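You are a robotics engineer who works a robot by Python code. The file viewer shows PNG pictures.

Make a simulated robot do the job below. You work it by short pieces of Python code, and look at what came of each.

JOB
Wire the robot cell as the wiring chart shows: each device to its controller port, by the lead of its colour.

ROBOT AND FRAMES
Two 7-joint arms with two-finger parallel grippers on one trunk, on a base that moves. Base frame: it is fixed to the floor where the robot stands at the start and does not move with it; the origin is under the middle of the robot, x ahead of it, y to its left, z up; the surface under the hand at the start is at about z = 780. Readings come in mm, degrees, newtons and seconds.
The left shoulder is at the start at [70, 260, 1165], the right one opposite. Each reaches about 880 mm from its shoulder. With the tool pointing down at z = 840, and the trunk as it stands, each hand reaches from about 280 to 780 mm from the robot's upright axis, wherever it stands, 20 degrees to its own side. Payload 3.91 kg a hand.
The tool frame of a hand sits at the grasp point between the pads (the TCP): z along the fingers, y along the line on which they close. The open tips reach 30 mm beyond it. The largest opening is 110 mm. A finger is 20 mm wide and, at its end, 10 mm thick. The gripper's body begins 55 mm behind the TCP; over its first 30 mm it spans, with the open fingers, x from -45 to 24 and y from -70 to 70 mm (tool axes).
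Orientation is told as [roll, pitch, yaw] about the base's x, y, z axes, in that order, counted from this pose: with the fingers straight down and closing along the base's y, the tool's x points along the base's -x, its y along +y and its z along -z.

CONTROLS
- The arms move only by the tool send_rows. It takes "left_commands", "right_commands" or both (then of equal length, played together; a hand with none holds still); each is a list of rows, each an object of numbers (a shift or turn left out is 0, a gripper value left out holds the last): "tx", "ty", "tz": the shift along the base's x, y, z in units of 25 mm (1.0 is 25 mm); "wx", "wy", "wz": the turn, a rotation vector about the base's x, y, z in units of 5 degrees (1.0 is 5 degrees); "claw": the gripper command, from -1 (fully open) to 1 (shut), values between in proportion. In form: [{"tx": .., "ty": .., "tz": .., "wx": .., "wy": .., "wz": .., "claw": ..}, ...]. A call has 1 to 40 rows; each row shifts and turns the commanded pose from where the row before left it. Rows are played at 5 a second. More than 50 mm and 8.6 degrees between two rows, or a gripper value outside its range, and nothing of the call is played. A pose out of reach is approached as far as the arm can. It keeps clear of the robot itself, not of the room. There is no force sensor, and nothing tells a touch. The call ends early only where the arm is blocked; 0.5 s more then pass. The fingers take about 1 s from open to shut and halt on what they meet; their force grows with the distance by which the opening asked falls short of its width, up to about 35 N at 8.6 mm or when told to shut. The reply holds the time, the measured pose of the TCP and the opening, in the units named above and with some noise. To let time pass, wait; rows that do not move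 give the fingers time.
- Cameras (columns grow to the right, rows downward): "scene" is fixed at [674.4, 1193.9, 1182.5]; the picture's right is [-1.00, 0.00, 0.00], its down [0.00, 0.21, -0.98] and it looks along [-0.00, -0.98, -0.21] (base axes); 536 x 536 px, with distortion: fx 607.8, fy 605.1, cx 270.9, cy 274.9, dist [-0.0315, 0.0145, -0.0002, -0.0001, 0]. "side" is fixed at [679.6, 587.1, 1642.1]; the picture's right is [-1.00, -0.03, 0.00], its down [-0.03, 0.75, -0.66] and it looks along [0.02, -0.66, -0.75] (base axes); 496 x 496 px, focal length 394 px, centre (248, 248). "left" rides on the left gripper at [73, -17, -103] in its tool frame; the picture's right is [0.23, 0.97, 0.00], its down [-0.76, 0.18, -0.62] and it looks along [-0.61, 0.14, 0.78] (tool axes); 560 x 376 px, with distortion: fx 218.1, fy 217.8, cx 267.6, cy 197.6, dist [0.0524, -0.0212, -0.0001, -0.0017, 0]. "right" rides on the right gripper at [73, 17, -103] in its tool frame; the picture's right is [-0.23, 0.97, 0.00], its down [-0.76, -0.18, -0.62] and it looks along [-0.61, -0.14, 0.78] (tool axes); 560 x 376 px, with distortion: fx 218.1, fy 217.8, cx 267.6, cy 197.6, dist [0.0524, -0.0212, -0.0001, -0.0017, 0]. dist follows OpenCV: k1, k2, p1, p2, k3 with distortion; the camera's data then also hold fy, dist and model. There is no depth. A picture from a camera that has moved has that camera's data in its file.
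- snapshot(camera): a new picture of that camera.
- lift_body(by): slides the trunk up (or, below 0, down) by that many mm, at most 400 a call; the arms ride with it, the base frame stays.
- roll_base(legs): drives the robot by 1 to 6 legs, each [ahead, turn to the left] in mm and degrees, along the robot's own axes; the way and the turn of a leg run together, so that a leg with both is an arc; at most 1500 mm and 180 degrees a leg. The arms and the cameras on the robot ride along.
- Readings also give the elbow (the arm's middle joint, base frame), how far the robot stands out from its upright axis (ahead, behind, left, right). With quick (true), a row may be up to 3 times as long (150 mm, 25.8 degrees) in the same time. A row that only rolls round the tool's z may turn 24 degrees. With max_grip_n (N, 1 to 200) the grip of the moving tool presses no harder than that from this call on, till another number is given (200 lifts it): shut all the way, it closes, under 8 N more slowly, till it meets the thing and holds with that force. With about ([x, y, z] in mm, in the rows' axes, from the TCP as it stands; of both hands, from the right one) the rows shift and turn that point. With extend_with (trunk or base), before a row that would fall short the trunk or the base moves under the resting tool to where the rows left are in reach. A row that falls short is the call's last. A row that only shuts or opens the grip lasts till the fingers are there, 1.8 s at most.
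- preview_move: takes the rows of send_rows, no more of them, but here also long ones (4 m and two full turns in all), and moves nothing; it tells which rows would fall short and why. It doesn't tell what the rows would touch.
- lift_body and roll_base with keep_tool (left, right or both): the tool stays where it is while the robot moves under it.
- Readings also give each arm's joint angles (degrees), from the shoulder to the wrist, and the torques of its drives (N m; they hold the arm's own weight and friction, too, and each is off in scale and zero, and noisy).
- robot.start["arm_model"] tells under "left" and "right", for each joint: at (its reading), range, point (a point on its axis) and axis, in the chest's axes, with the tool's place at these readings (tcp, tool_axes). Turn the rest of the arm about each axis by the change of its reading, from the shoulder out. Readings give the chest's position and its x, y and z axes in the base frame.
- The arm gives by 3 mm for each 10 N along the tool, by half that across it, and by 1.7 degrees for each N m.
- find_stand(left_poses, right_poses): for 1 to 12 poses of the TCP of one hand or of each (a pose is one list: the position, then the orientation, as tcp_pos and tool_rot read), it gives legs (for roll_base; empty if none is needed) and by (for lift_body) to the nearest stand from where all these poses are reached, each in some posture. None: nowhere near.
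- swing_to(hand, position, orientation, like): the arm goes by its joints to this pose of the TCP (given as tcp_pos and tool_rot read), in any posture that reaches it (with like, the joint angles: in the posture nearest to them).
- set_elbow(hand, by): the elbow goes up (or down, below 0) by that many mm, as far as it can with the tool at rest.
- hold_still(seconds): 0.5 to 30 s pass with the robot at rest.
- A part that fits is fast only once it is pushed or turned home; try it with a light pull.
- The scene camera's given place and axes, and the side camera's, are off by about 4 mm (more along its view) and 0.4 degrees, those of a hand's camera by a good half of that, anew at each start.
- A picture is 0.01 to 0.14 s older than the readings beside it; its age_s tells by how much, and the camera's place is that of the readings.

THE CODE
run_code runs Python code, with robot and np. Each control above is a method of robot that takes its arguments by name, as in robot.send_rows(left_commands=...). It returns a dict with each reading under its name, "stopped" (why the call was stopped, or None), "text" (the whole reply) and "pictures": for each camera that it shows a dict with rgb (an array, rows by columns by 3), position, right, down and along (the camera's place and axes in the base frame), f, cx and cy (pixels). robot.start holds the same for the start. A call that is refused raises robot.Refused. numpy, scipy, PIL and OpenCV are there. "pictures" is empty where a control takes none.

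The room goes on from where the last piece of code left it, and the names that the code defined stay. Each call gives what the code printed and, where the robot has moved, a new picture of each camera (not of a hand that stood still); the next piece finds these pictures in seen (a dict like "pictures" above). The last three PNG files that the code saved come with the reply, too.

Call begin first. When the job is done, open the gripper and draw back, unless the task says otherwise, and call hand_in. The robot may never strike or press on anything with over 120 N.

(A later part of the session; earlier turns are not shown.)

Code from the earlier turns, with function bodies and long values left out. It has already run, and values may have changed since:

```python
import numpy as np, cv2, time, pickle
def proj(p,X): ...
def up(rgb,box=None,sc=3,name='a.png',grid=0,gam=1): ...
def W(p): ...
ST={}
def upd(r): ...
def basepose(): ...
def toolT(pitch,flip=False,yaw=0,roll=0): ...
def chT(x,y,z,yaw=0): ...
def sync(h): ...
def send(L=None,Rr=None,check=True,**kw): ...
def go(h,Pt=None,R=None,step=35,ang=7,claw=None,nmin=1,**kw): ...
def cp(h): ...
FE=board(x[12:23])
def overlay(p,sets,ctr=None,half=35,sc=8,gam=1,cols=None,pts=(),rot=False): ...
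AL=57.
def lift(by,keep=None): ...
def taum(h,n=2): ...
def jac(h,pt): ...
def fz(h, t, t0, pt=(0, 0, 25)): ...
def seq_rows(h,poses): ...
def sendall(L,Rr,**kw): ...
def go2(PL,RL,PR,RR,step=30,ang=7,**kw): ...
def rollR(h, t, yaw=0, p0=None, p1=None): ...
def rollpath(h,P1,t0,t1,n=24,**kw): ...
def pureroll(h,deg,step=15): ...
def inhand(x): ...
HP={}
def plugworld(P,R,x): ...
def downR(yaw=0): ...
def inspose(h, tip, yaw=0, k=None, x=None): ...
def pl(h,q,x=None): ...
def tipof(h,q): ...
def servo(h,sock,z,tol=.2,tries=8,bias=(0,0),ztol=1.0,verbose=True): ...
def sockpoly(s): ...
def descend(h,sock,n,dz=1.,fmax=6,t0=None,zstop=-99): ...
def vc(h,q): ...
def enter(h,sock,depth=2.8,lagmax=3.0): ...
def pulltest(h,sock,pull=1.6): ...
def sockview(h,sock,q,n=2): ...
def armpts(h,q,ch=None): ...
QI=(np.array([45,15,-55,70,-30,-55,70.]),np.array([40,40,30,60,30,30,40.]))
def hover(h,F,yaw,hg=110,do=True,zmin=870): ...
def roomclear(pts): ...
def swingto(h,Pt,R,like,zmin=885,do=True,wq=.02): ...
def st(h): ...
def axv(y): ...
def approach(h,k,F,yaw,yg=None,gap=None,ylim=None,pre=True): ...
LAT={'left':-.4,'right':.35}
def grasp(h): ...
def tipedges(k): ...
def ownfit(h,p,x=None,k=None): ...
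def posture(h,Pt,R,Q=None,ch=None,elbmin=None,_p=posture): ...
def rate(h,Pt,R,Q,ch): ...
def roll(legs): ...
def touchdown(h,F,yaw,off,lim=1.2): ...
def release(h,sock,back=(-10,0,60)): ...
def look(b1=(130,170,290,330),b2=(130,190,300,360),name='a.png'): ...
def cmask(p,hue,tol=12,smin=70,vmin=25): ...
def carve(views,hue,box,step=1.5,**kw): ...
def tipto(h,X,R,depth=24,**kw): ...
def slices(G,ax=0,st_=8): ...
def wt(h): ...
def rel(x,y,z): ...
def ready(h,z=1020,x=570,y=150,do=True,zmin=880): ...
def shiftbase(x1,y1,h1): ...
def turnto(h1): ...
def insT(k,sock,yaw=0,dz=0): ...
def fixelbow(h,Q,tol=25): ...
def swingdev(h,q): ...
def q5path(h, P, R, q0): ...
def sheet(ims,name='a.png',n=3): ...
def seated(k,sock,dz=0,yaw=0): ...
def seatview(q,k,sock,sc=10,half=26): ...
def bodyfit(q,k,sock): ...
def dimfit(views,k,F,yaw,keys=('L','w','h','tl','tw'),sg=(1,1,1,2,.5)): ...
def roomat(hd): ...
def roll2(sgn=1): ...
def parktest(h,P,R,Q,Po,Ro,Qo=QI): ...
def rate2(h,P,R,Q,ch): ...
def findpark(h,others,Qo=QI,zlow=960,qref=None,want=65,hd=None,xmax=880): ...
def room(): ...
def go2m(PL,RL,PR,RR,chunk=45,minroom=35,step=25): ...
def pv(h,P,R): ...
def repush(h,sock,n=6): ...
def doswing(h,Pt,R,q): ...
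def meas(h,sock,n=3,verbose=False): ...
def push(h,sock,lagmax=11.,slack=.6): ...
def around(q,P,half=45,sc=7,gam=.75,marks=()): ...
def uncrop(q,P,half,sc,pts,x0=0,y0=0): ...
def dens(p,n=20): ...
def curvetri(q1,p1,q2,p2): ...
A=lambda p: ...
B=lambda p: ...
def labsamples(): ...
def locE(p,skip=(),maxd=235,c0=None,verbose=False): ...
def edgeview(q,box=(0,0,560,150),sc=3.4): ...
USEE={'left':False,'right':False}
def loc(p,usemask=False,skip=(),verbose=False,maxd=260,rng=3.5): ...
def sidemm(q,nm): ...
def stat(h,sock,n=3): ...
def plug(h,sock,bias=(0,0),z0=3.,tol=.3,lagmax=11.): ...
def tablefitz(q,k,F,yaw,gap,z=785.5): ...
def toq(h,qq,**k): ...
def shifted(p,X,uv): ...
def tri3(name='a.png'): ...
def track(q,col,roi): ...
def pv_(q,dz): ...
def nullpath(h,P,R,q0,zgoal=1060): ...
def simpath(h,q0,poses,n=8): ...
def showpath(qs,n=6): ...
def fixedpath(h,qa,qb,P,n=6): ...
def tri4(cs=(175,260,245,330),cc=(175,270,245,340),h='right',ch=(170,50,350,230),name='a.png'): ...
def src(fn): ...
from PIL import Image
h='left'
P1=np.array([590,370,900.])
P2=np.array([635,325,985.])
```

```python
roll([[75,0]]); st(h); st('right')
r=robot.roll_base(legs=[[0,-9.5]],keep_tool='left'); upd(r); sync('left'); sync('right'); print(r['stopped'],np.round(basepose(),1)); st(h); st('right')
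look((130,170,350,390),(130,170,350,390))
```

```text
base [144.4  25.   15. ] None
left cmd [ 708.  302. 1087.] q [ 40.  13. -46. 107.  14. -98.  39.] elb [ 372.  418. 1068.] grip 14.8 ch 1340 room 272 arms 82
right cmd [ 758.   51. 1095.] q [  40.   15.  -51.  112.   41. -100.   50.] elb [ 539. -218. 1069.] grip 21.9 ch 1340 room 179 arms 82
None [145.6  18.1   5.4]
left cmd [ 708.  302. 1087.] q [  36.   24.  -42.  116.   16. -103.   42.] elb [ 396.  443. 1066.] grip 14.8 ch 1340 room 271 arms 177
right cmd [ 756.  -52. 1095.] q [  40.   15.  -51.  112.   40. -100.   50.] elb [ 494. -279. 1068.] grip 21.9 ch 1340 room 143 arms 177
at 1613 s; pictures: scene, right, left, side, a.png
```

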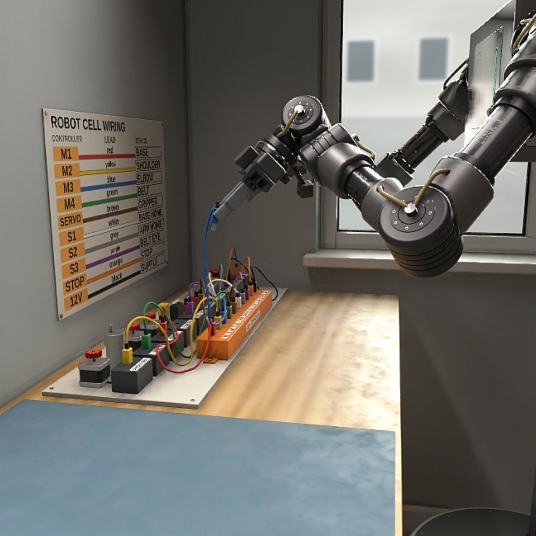

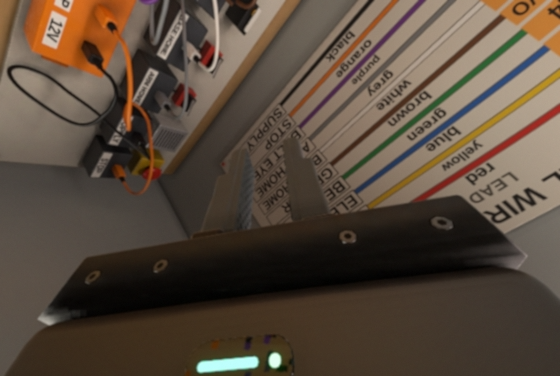

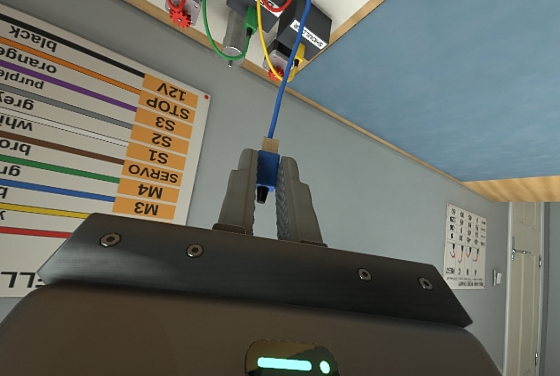

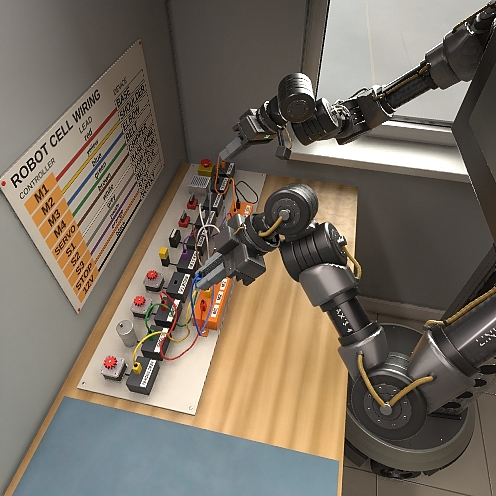

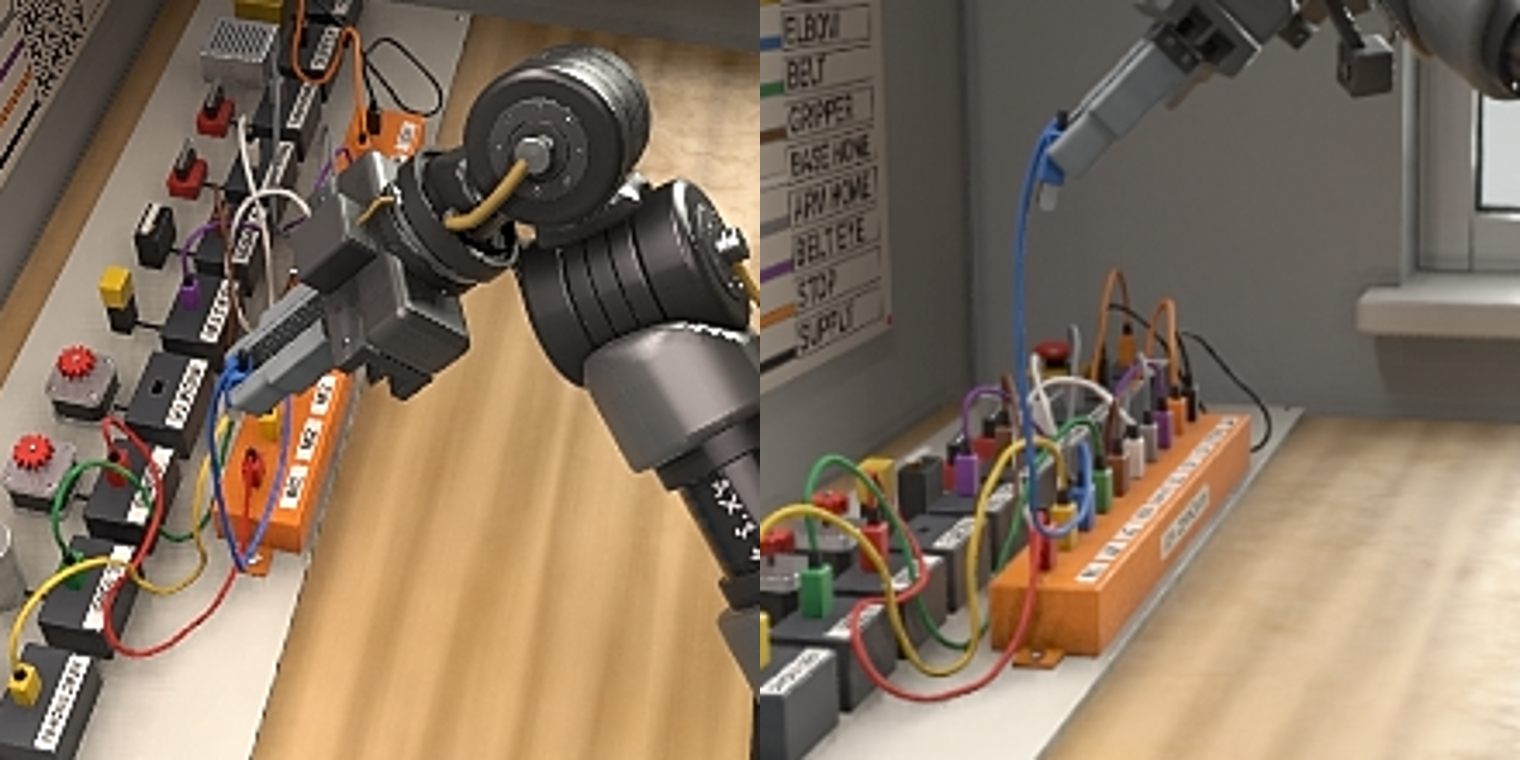

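```python
HP[h]['x'][2]=-0.45
bx,by,hd=basepose()
for z in (1303,1340):
    print(z,rate2(h,*inspose(h,FE['ELBOW']+[0,0,-12]),QI,chT(bx,by,z,hd)))
Pe,Re=inspose(h,FE['ELBOW']+[0,0,-12]); print(Pe)
path=[(np.array([815,300,1075.]),toolT(42,False,12)),(np.array([835,250,1020.]),toolT(36,False,4)),(Pe+[0,25,90],Re),(Pe,Re)]
for a in simpath(h,ST['left_joint angles'],path)[0]: print(a)
```

```text
1303 l m29 r144
1340 l m27 r144
[839.66 162.93 864.47]
(array([ 37.,   6., -19.,  93.,  10., -88.,  15.]), 0.0, 1057)
(array([ 37.,  -2., -15.,  81.,   5., -82.,   9.]), 0.0, 1058)
(array([ 37.,  -6., -20.,  69.,   5., -74.,  10.]), 0.0, 1059)
(array([ 37.,  -9., -22.,  51.,   7., -57.,  13.]), 0.0, 1061)
at 1613 s; pictures: none, as the robot has not moved
```

```python
go(h,[815,300,1085],toolT(42,False,12),step=12,ang=4); st(h)
look((100,190,290,380),(110,190,300,380))
```

```text
left cmd [ 815.  300. 1085.] q [ 38.   6. -20.  94.  12. -90.  14.] elb [ 436.  339. 1061.] grip 14.8 ch 1340 room 166 arms 182
at 1616 s; pictures: scene, left, side, a.png
```

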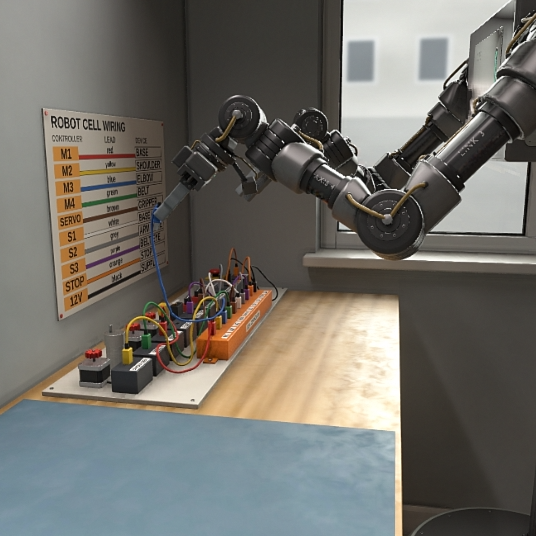

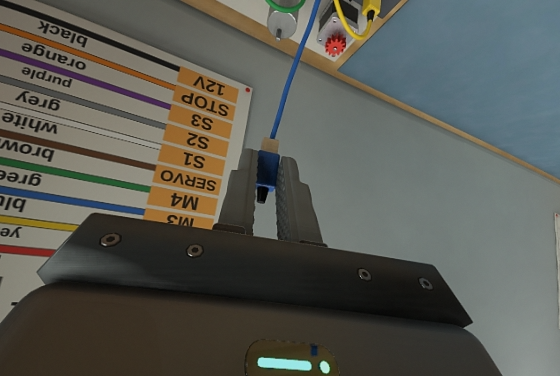

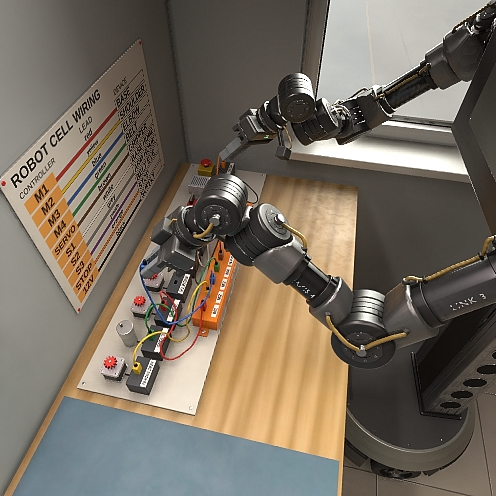

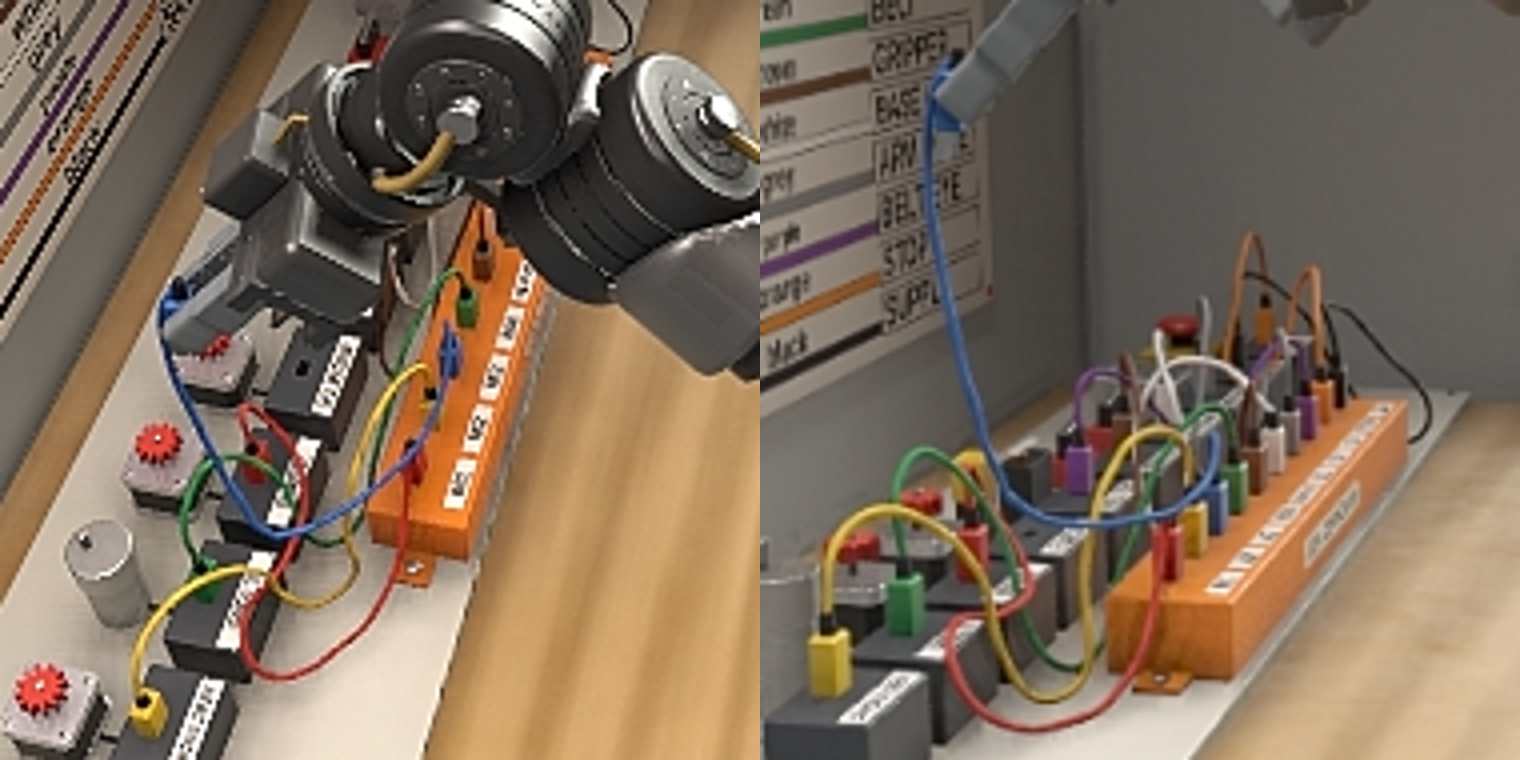

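```python
go(h,[835,240,1035],toolT(36,False,4),step=10,ang=4); st(h)
look((100,190,290,380),(110,190,300,380),'b.png')
go(h,[842,185,985],Re,step=10,ang=4); st(h)
look((100,190,290,380),(110,190,300,380))
```

```text
left cmd [ 835.  240. 1035.] q [ 39.  -2. -17.  82.   7. -84.   9.] elb [ 445.  287. 1063.] grip 14.8 ch 1340 room 147 arms 147
left cmd [842. 185. 985.] q [ 39.  -7. -19.  71.   6. -78.   9.] elb [ 446.  257. 1066.] grip 14.8 ch 1340 room 141 arms 111
at 1620 s; pictures: scene, left, side, b.png, a.png
```

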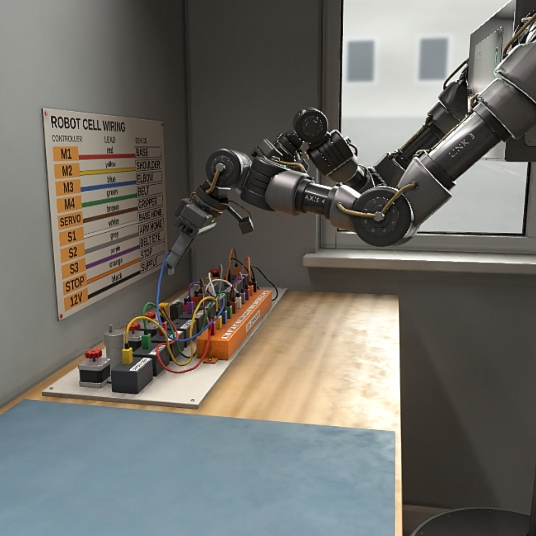

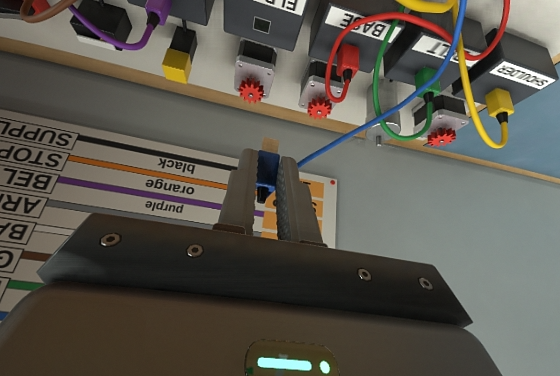

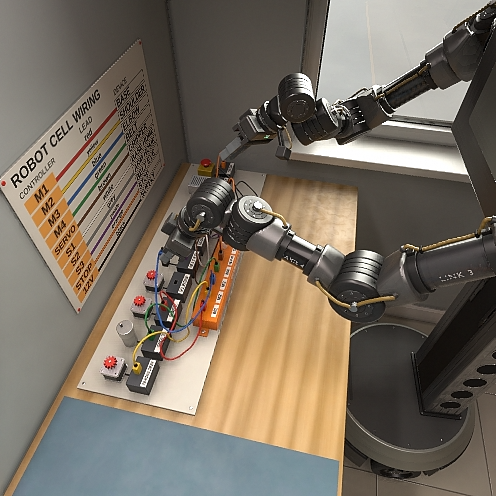

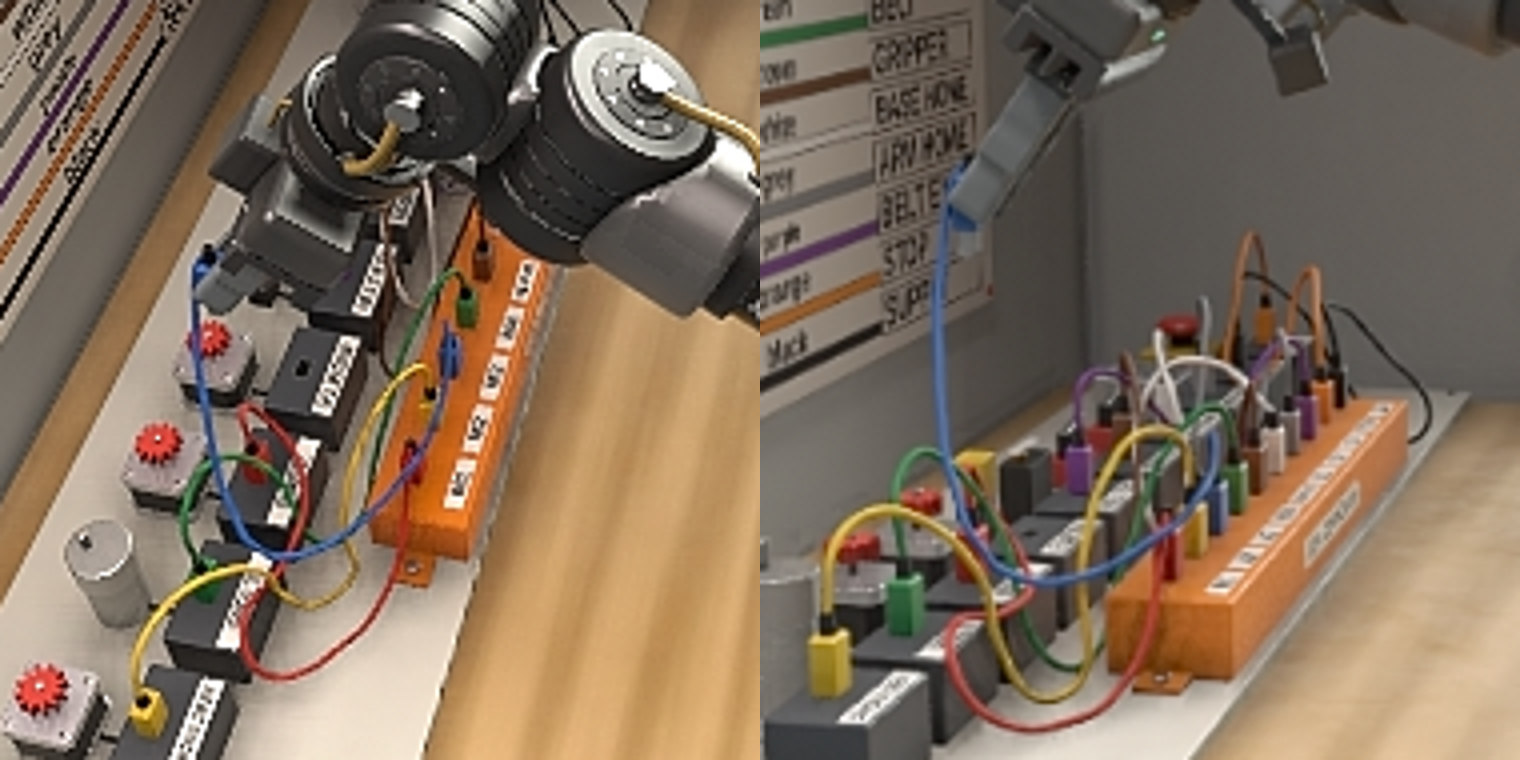

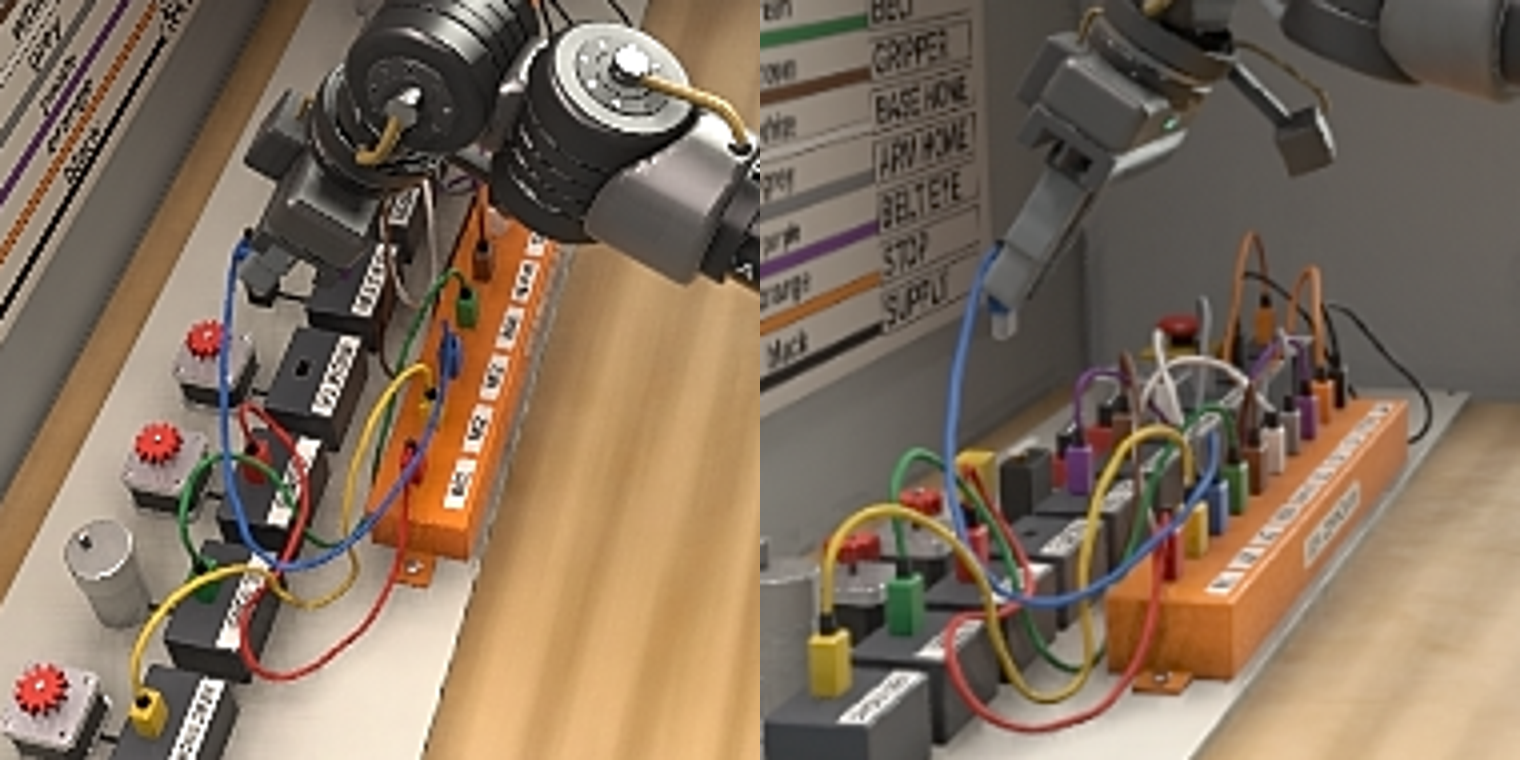

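```python
Pt,Rt=inspose(h,FE['ELBOW']+[0,3,80]); go(h,Pt,Rt,step=10)
lift(-30); st(h); st('right')
USEE['left']=True
upd(robot.hold_still(seconds=.5))
d,rot,q=meas(h,'ELBOW',4); print(d,rot,q['ng'],q['feat'])
look((100,190,290,380),(110,190,300,380))
Image.fromarray(np.array(up(q['rgb'],(60,0,500,260),3.2,None,gam=.8))[::-1,::-1]).save('b.png')
```

```text
left cmd [839. 166. 926.] q [ 38.  -8. -22.  67.   8. -73.  10.] elb [ 440.  250. 1035.] grip 14.8 ch 1313 room 144 arms 99
right cmd [ 754.  -52. 1064.] q [  40.   15.  -51.  112.   41. -100.   50.] elb [ 494. -279. 1041.] grip 21.9 ch 1313 room 120 arms 99
[-1.42  1.89 50.71] [-0.19 -0.26 -0.12] 3 [(np.str_('L_BASE'), 41), (np.str_('L_BELTEYE'), 59), (np.str_('L_ELBOW'), 86)]
at 1623 s; pictures: scene, right, left, side, a.png, b.png
```

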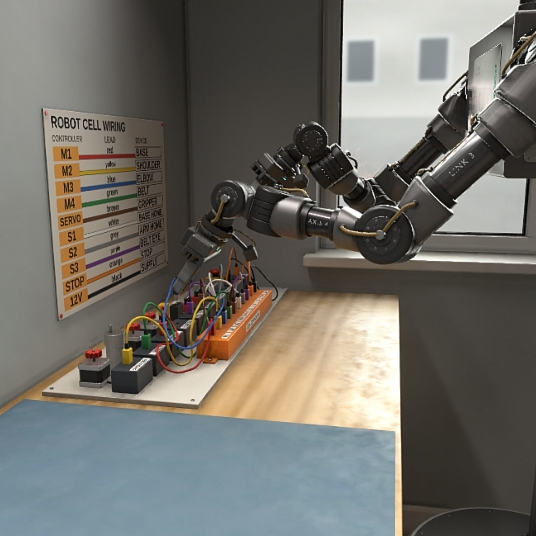

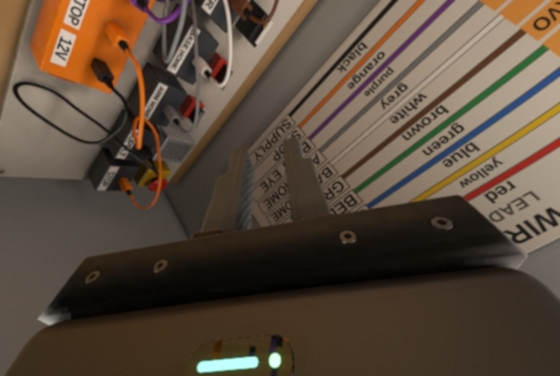

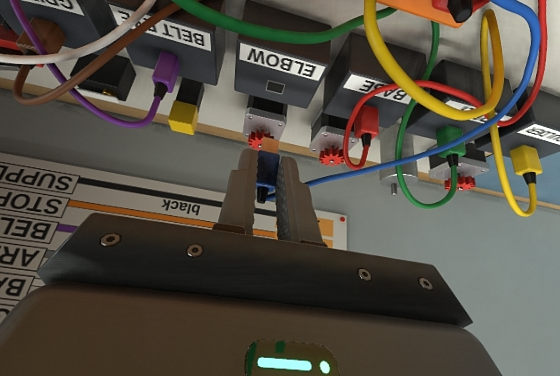

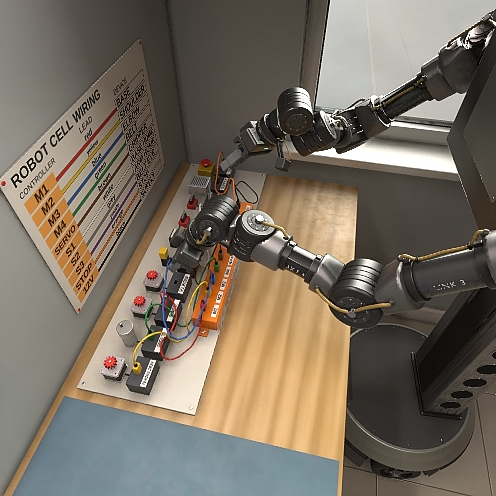

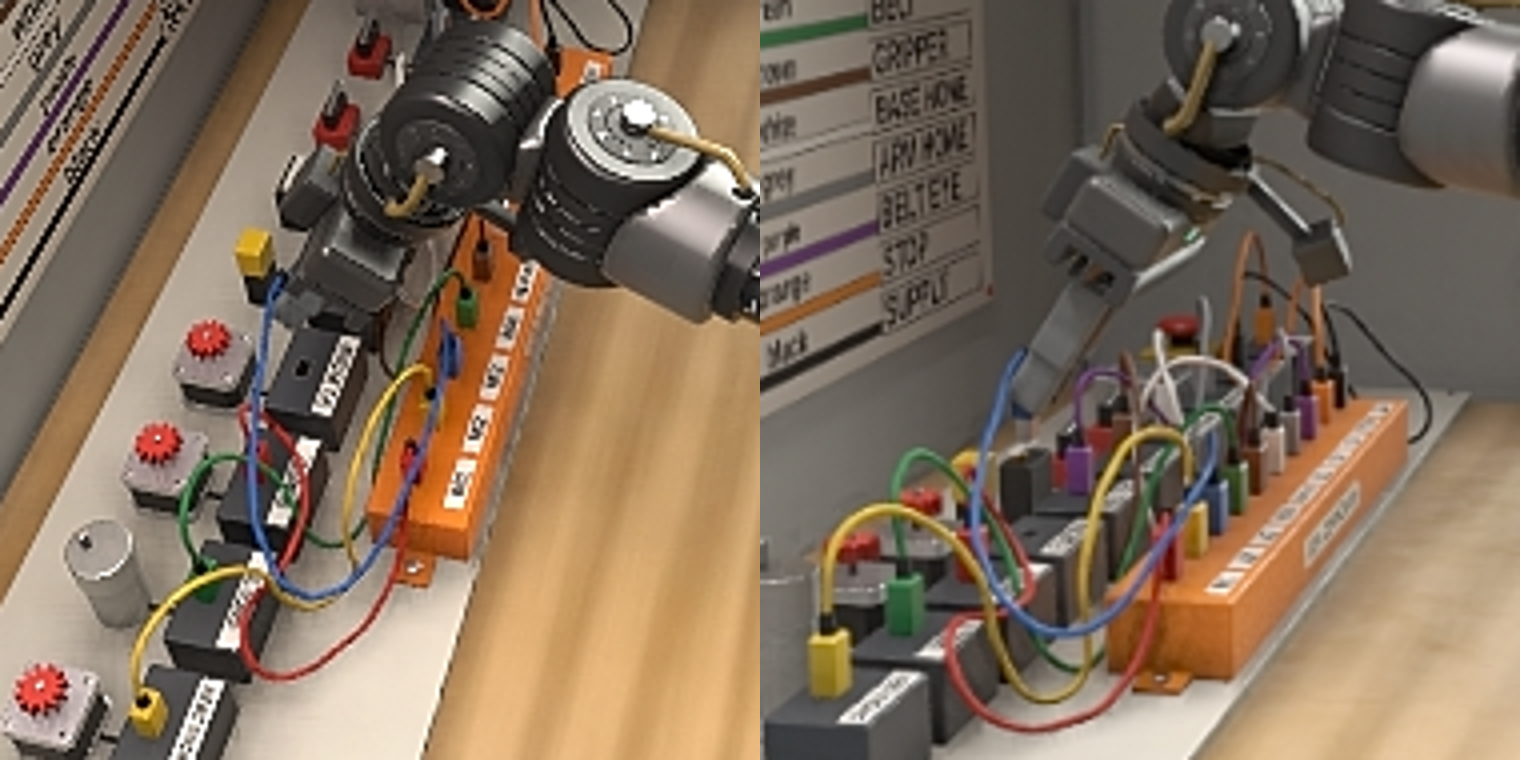

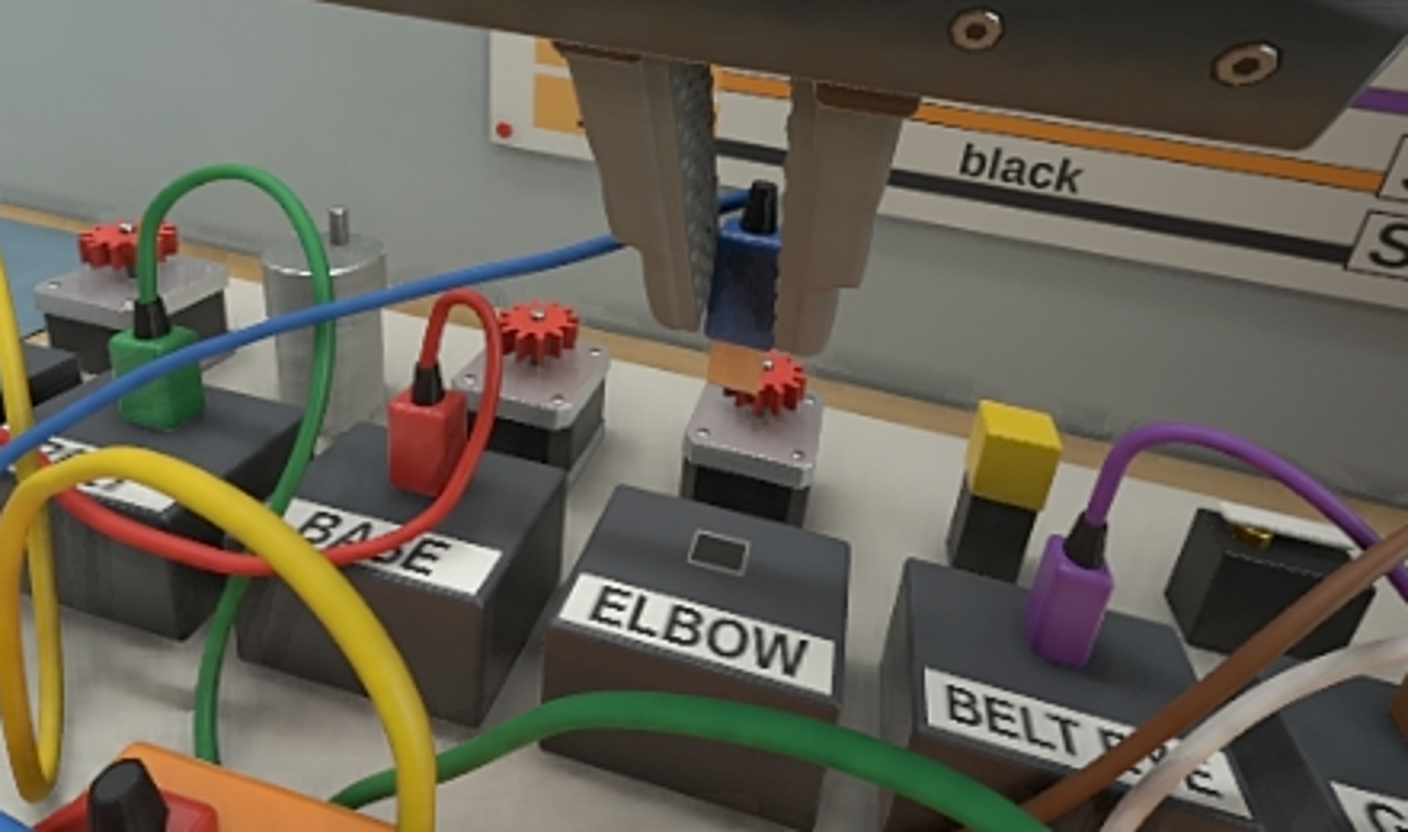

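```python
HP[h]['minf']=2
d,q=servo(h,'ELBOW',20,tol=.8,ztol=2,tries=3)
r_=ownfit(h,q); print(r_[0],r_[1])
ims=[overlay(q,pl(h,q),half=25,sc=12,gam=.7,rot=True,ctr=proj(q,W(FE['ELBOW']+[0,0,32])))]
sheet(ims+[np.array(up(q['rgb'],(160,20,400,220),3.5,None,gam=.8))[::-1,::-1]],'b.png')
look((100,190,290,380),(110,190,300,380))
```

```text
servo [-1.43  1.89 50.71] [-0.19 -0.26 -0.12] 4
 servo [ 0.44  0.91 19.55] [-0.25 -0.36 -0.18] 5
 servo [-0.66 -0.37 19.52] [0.19 0.28 0.35] 5
[16.47  3.35 -0.44  0.    0.    0.  ] [-0.49  0.52  0.18 -0.06]
at 1624 s; pictures: scene, left, side, b.png, a.png
```

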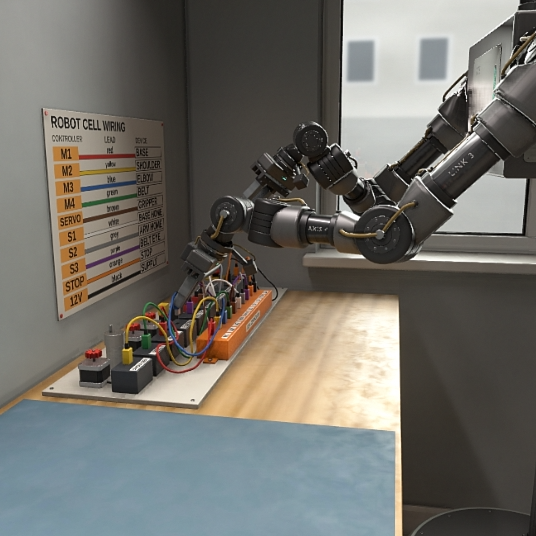

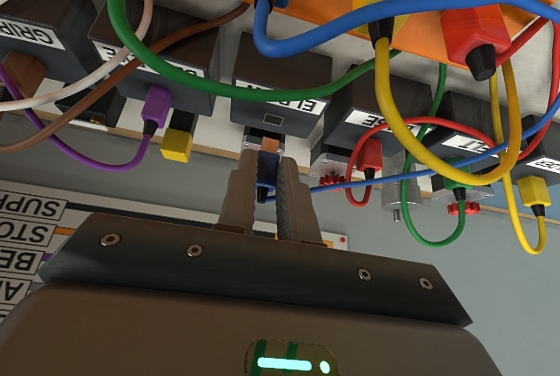

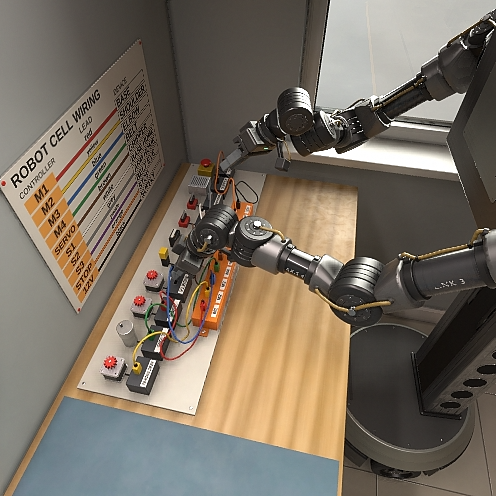

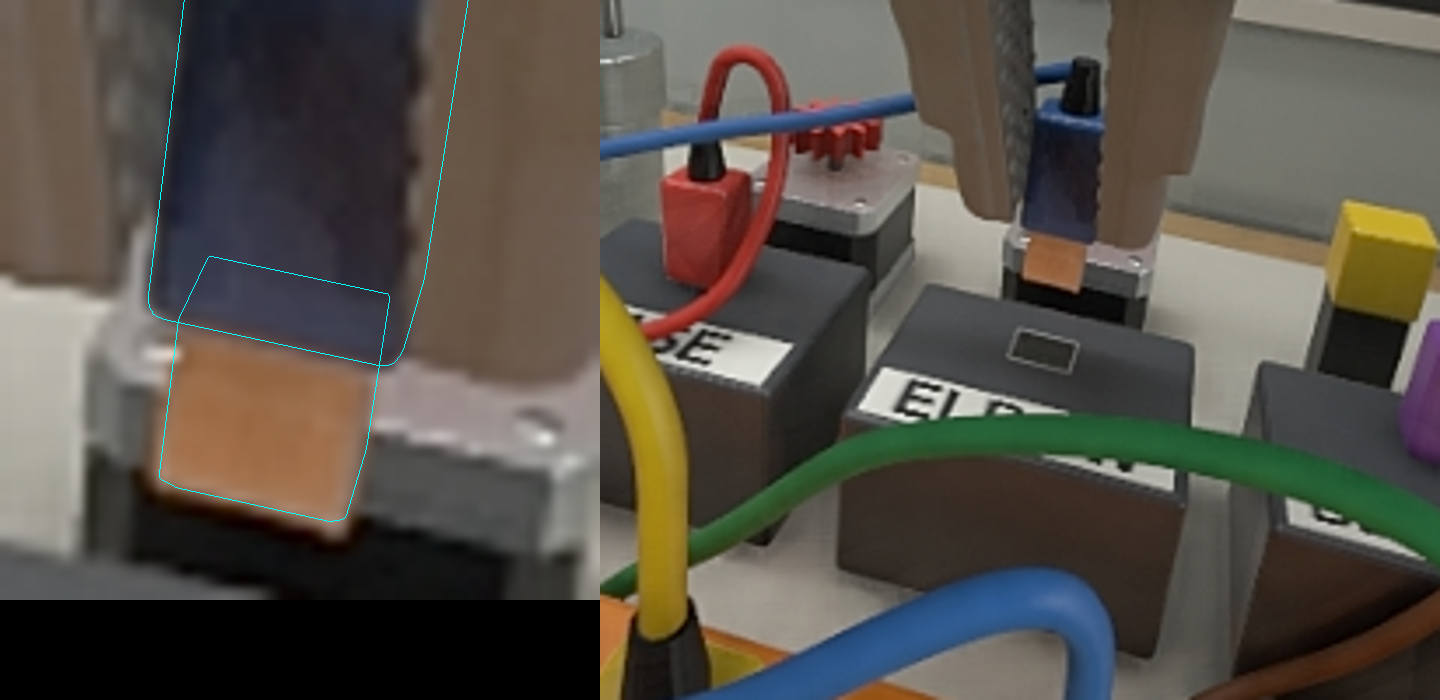

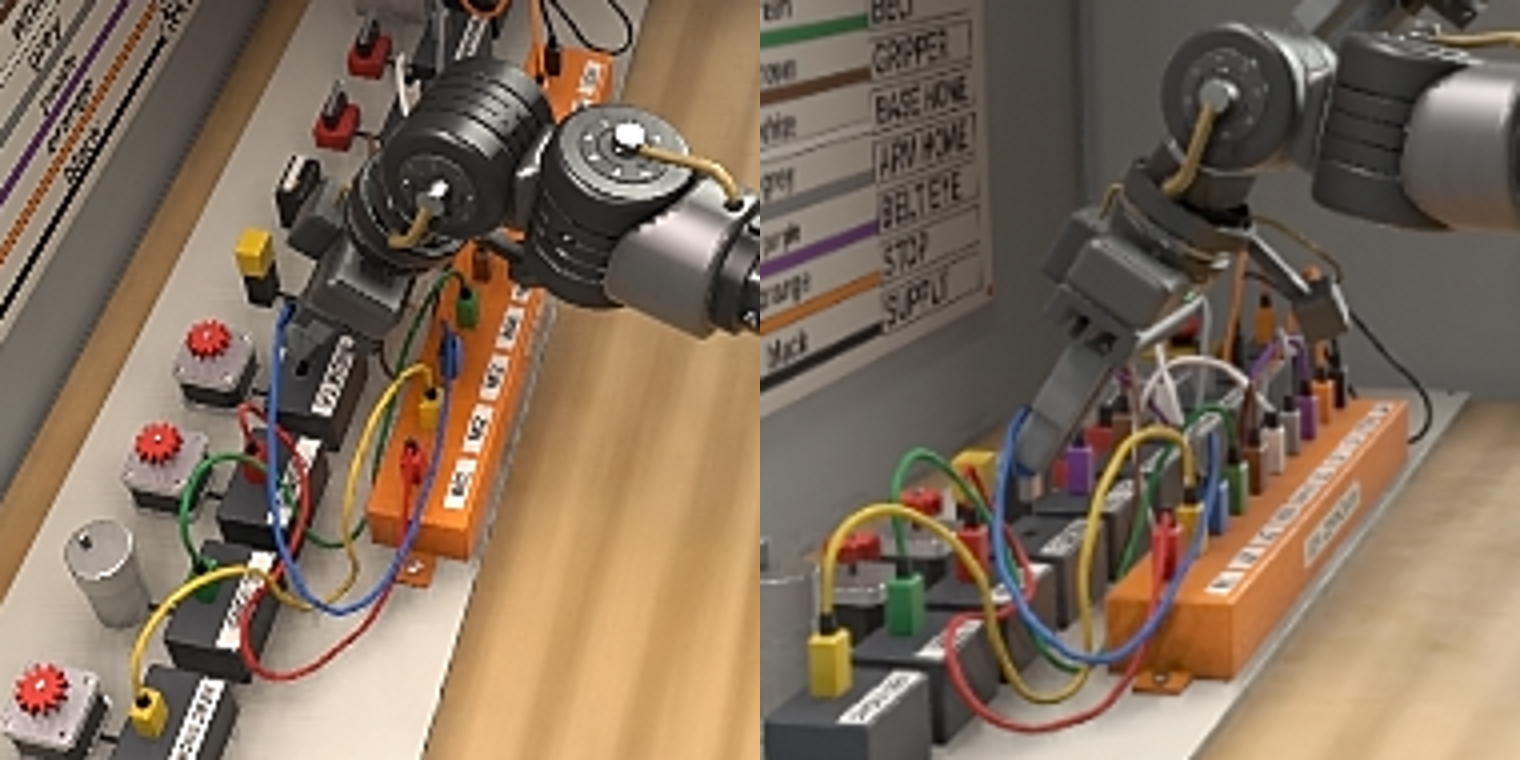

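```python
HP[h]['x'][0]=16.3
d,q=servo(h,'ELBOW',11,tol=.3,ztol=1.5,tries=4); print(q['feat'])
i1=[sockview(h,'ELBOW',q),np.array(up(q['rgb'],(160,40,400,220),3,None,gam=.8))[::-1,::-1]]
o1=vc(h,q); print(o1)
go(h,cp(h)-[0,0,d[2]-3.5],step=4)
d,rot,q=meas(h,'ELBOW',4); print(d,rot,q['feat'],vc(h,q))
sheet(i1,'a.png'); sheet([sockview(h,'ELBOW',q),np.array(up(q['rgb'],(160,40,400,220),3,None,gam=.8))[::-1,::-1]],'b.png')
```

```text
servo [-0.65 -0.37 19.25] [0.19 0.28 0.35] 5
 servo [-0.25  0.28 10.92] [0.2  0.27 0.39] 5
[(np.str_('L_BASE'), 32), (np.str_('L_BELT'), 30), (np.str_('L_BELTEYE'), 51), (np.str_('L_ELBOW'), 50), (np.str_('L_GRIPPER'), 28)]
[-1.51 -0.09  0.78]
[0.41 0.28 4.29] [0.16 0.22 0.35] [(np.str_('L_BASE'), 30), (np.str_('L_BELT'), 30), (np.str_('L_BELTEYE'), 48), (np.str_('L_ELBOW'), 48), (np.str_('L_GRIPPER'), 25)] [-0.88 -0.04  1.55]
at 1626 s; pictures: scene, left, side, a.png, b.png
```

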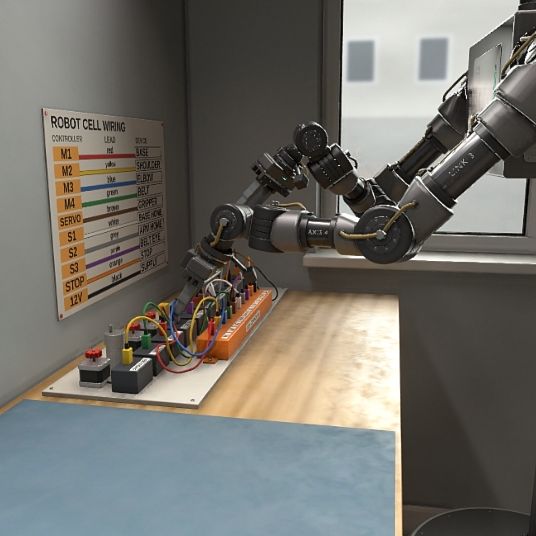

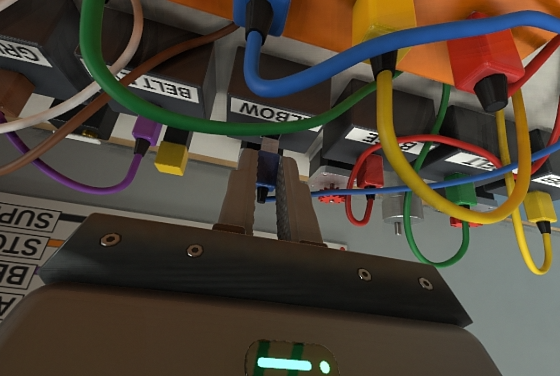

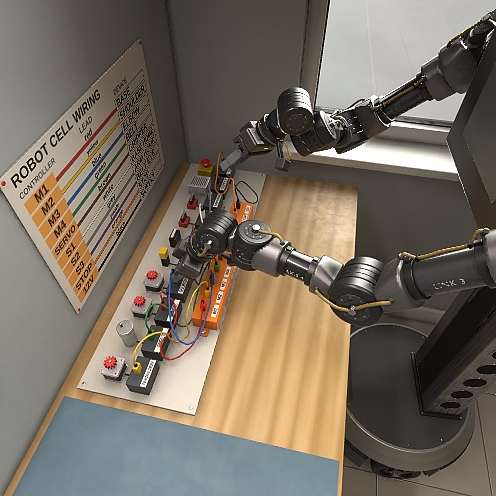

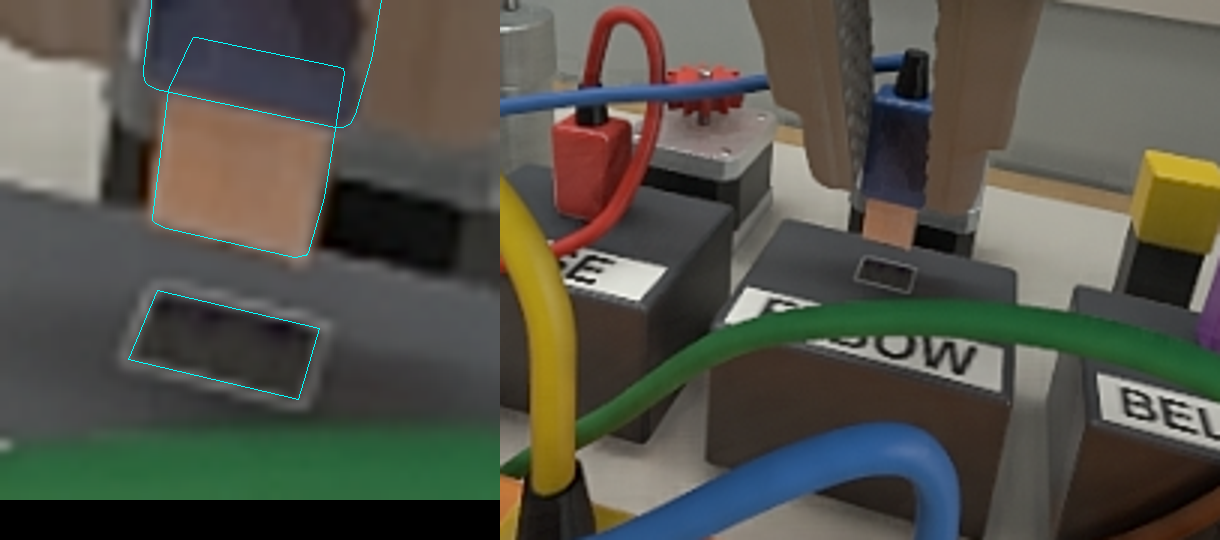

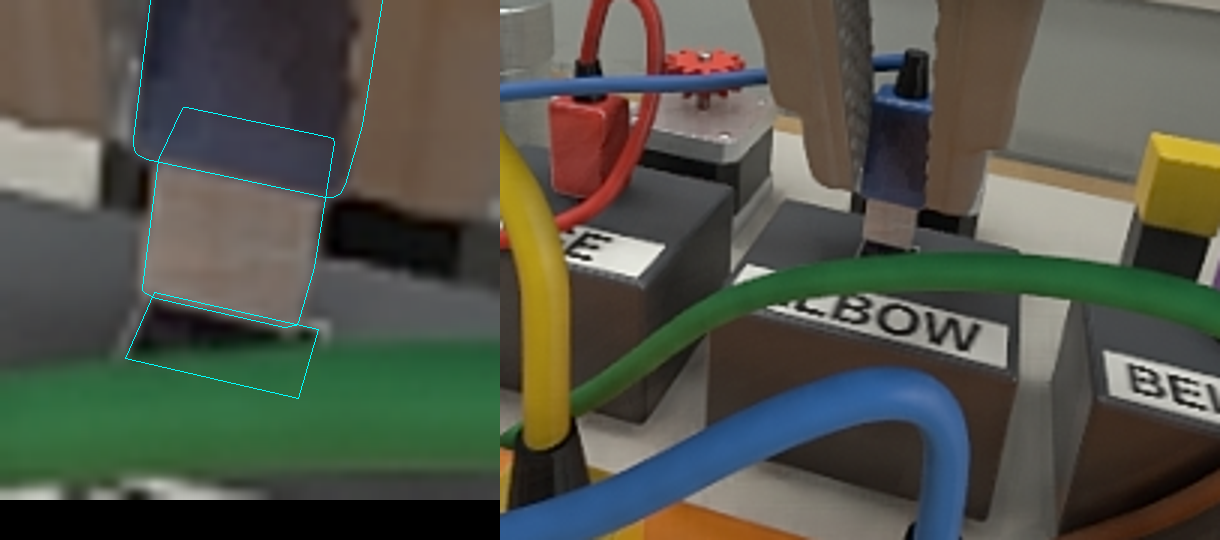

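```python
sock='ELBOW'; HP[h]['minf']=3
d,q=servo(h,sock,2.8,tol=.3,bias=(0,-.15),tries=6); ims=[sockview(h,sock,q)]
ok=np.abs(d[:2]).max()<.6
if ok:
    ok,d,q=enter(h,sock,depth=2.8); ims.append(sockview(h,sock,q))
    if ok:
        ok,d,q,lag=push(h,sock,11.); ims.append(sockview(h,sock,q,1))
        if ok: ok,q=pulltest(h,sock)
        else: go(h,cp(h)+[0,0,max(0,lag-1)],step=3,check=False)
    else: go(h,cp(h)+[0,0,2],check=False)
print(ok,ST[h+'_finger_gap'])
sheet(ims+[np.array(up(q['rgb'],(160,40,400,220),3,None,gam=.8))[::-1,::-1]],'b.png'); look((100,190,290,380),(110,190,300,380))
```

```text
servo [0.42 0.27 4.29] [0.16 0.22 0.35] 5
 servo [0.31 0.29 2.75] [0.19 0.3  0.38] 5
 servo [-0.14 -1.22  2.85] [ 0.17  0.29 -0.16] 5
 servo [-0.15 -0.16  2.57] [ 0.16  0.34 -0.16] 5
 enter (-0.0 0.3 1.9|0.4) (0.2 0.4 0.4|-0.2) (0.3 0.3 -0.9|-0.5) (0.3 0.0 -1.4|-0.1) (0.3 0.2 -1.7|0.6) (0.4 0.1 -2.1|1.2) (0.3 -0.0 -2.8|1.4)
 push (0.3 -0.1 -3.5|2.2 n5) (0.3 -0.2 -5.4|1.9 n5) (0.3 0.0 -6.1|2.6 n5) (0.3 0.0 -6.2|4.0 n5) (0.3 0.1 -6.9|4.8 n5) (0.3 0.1 -7.3|5.9 n5) (0.4 0.1 -7.7|7.0 n5) (0.3 0.1 -10.8|5.5 n5) (0.4 0.1 -12.0|5.7 n5) (0.3 0.1 -12.1|7.1 n5)
 pull: depth 12.07 12.13 12.08  force -0.9 [  0.24   0.14 -12.08]
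True 14.8
at 1636 s; pictures: scene, left, side, b.png, a.png
```

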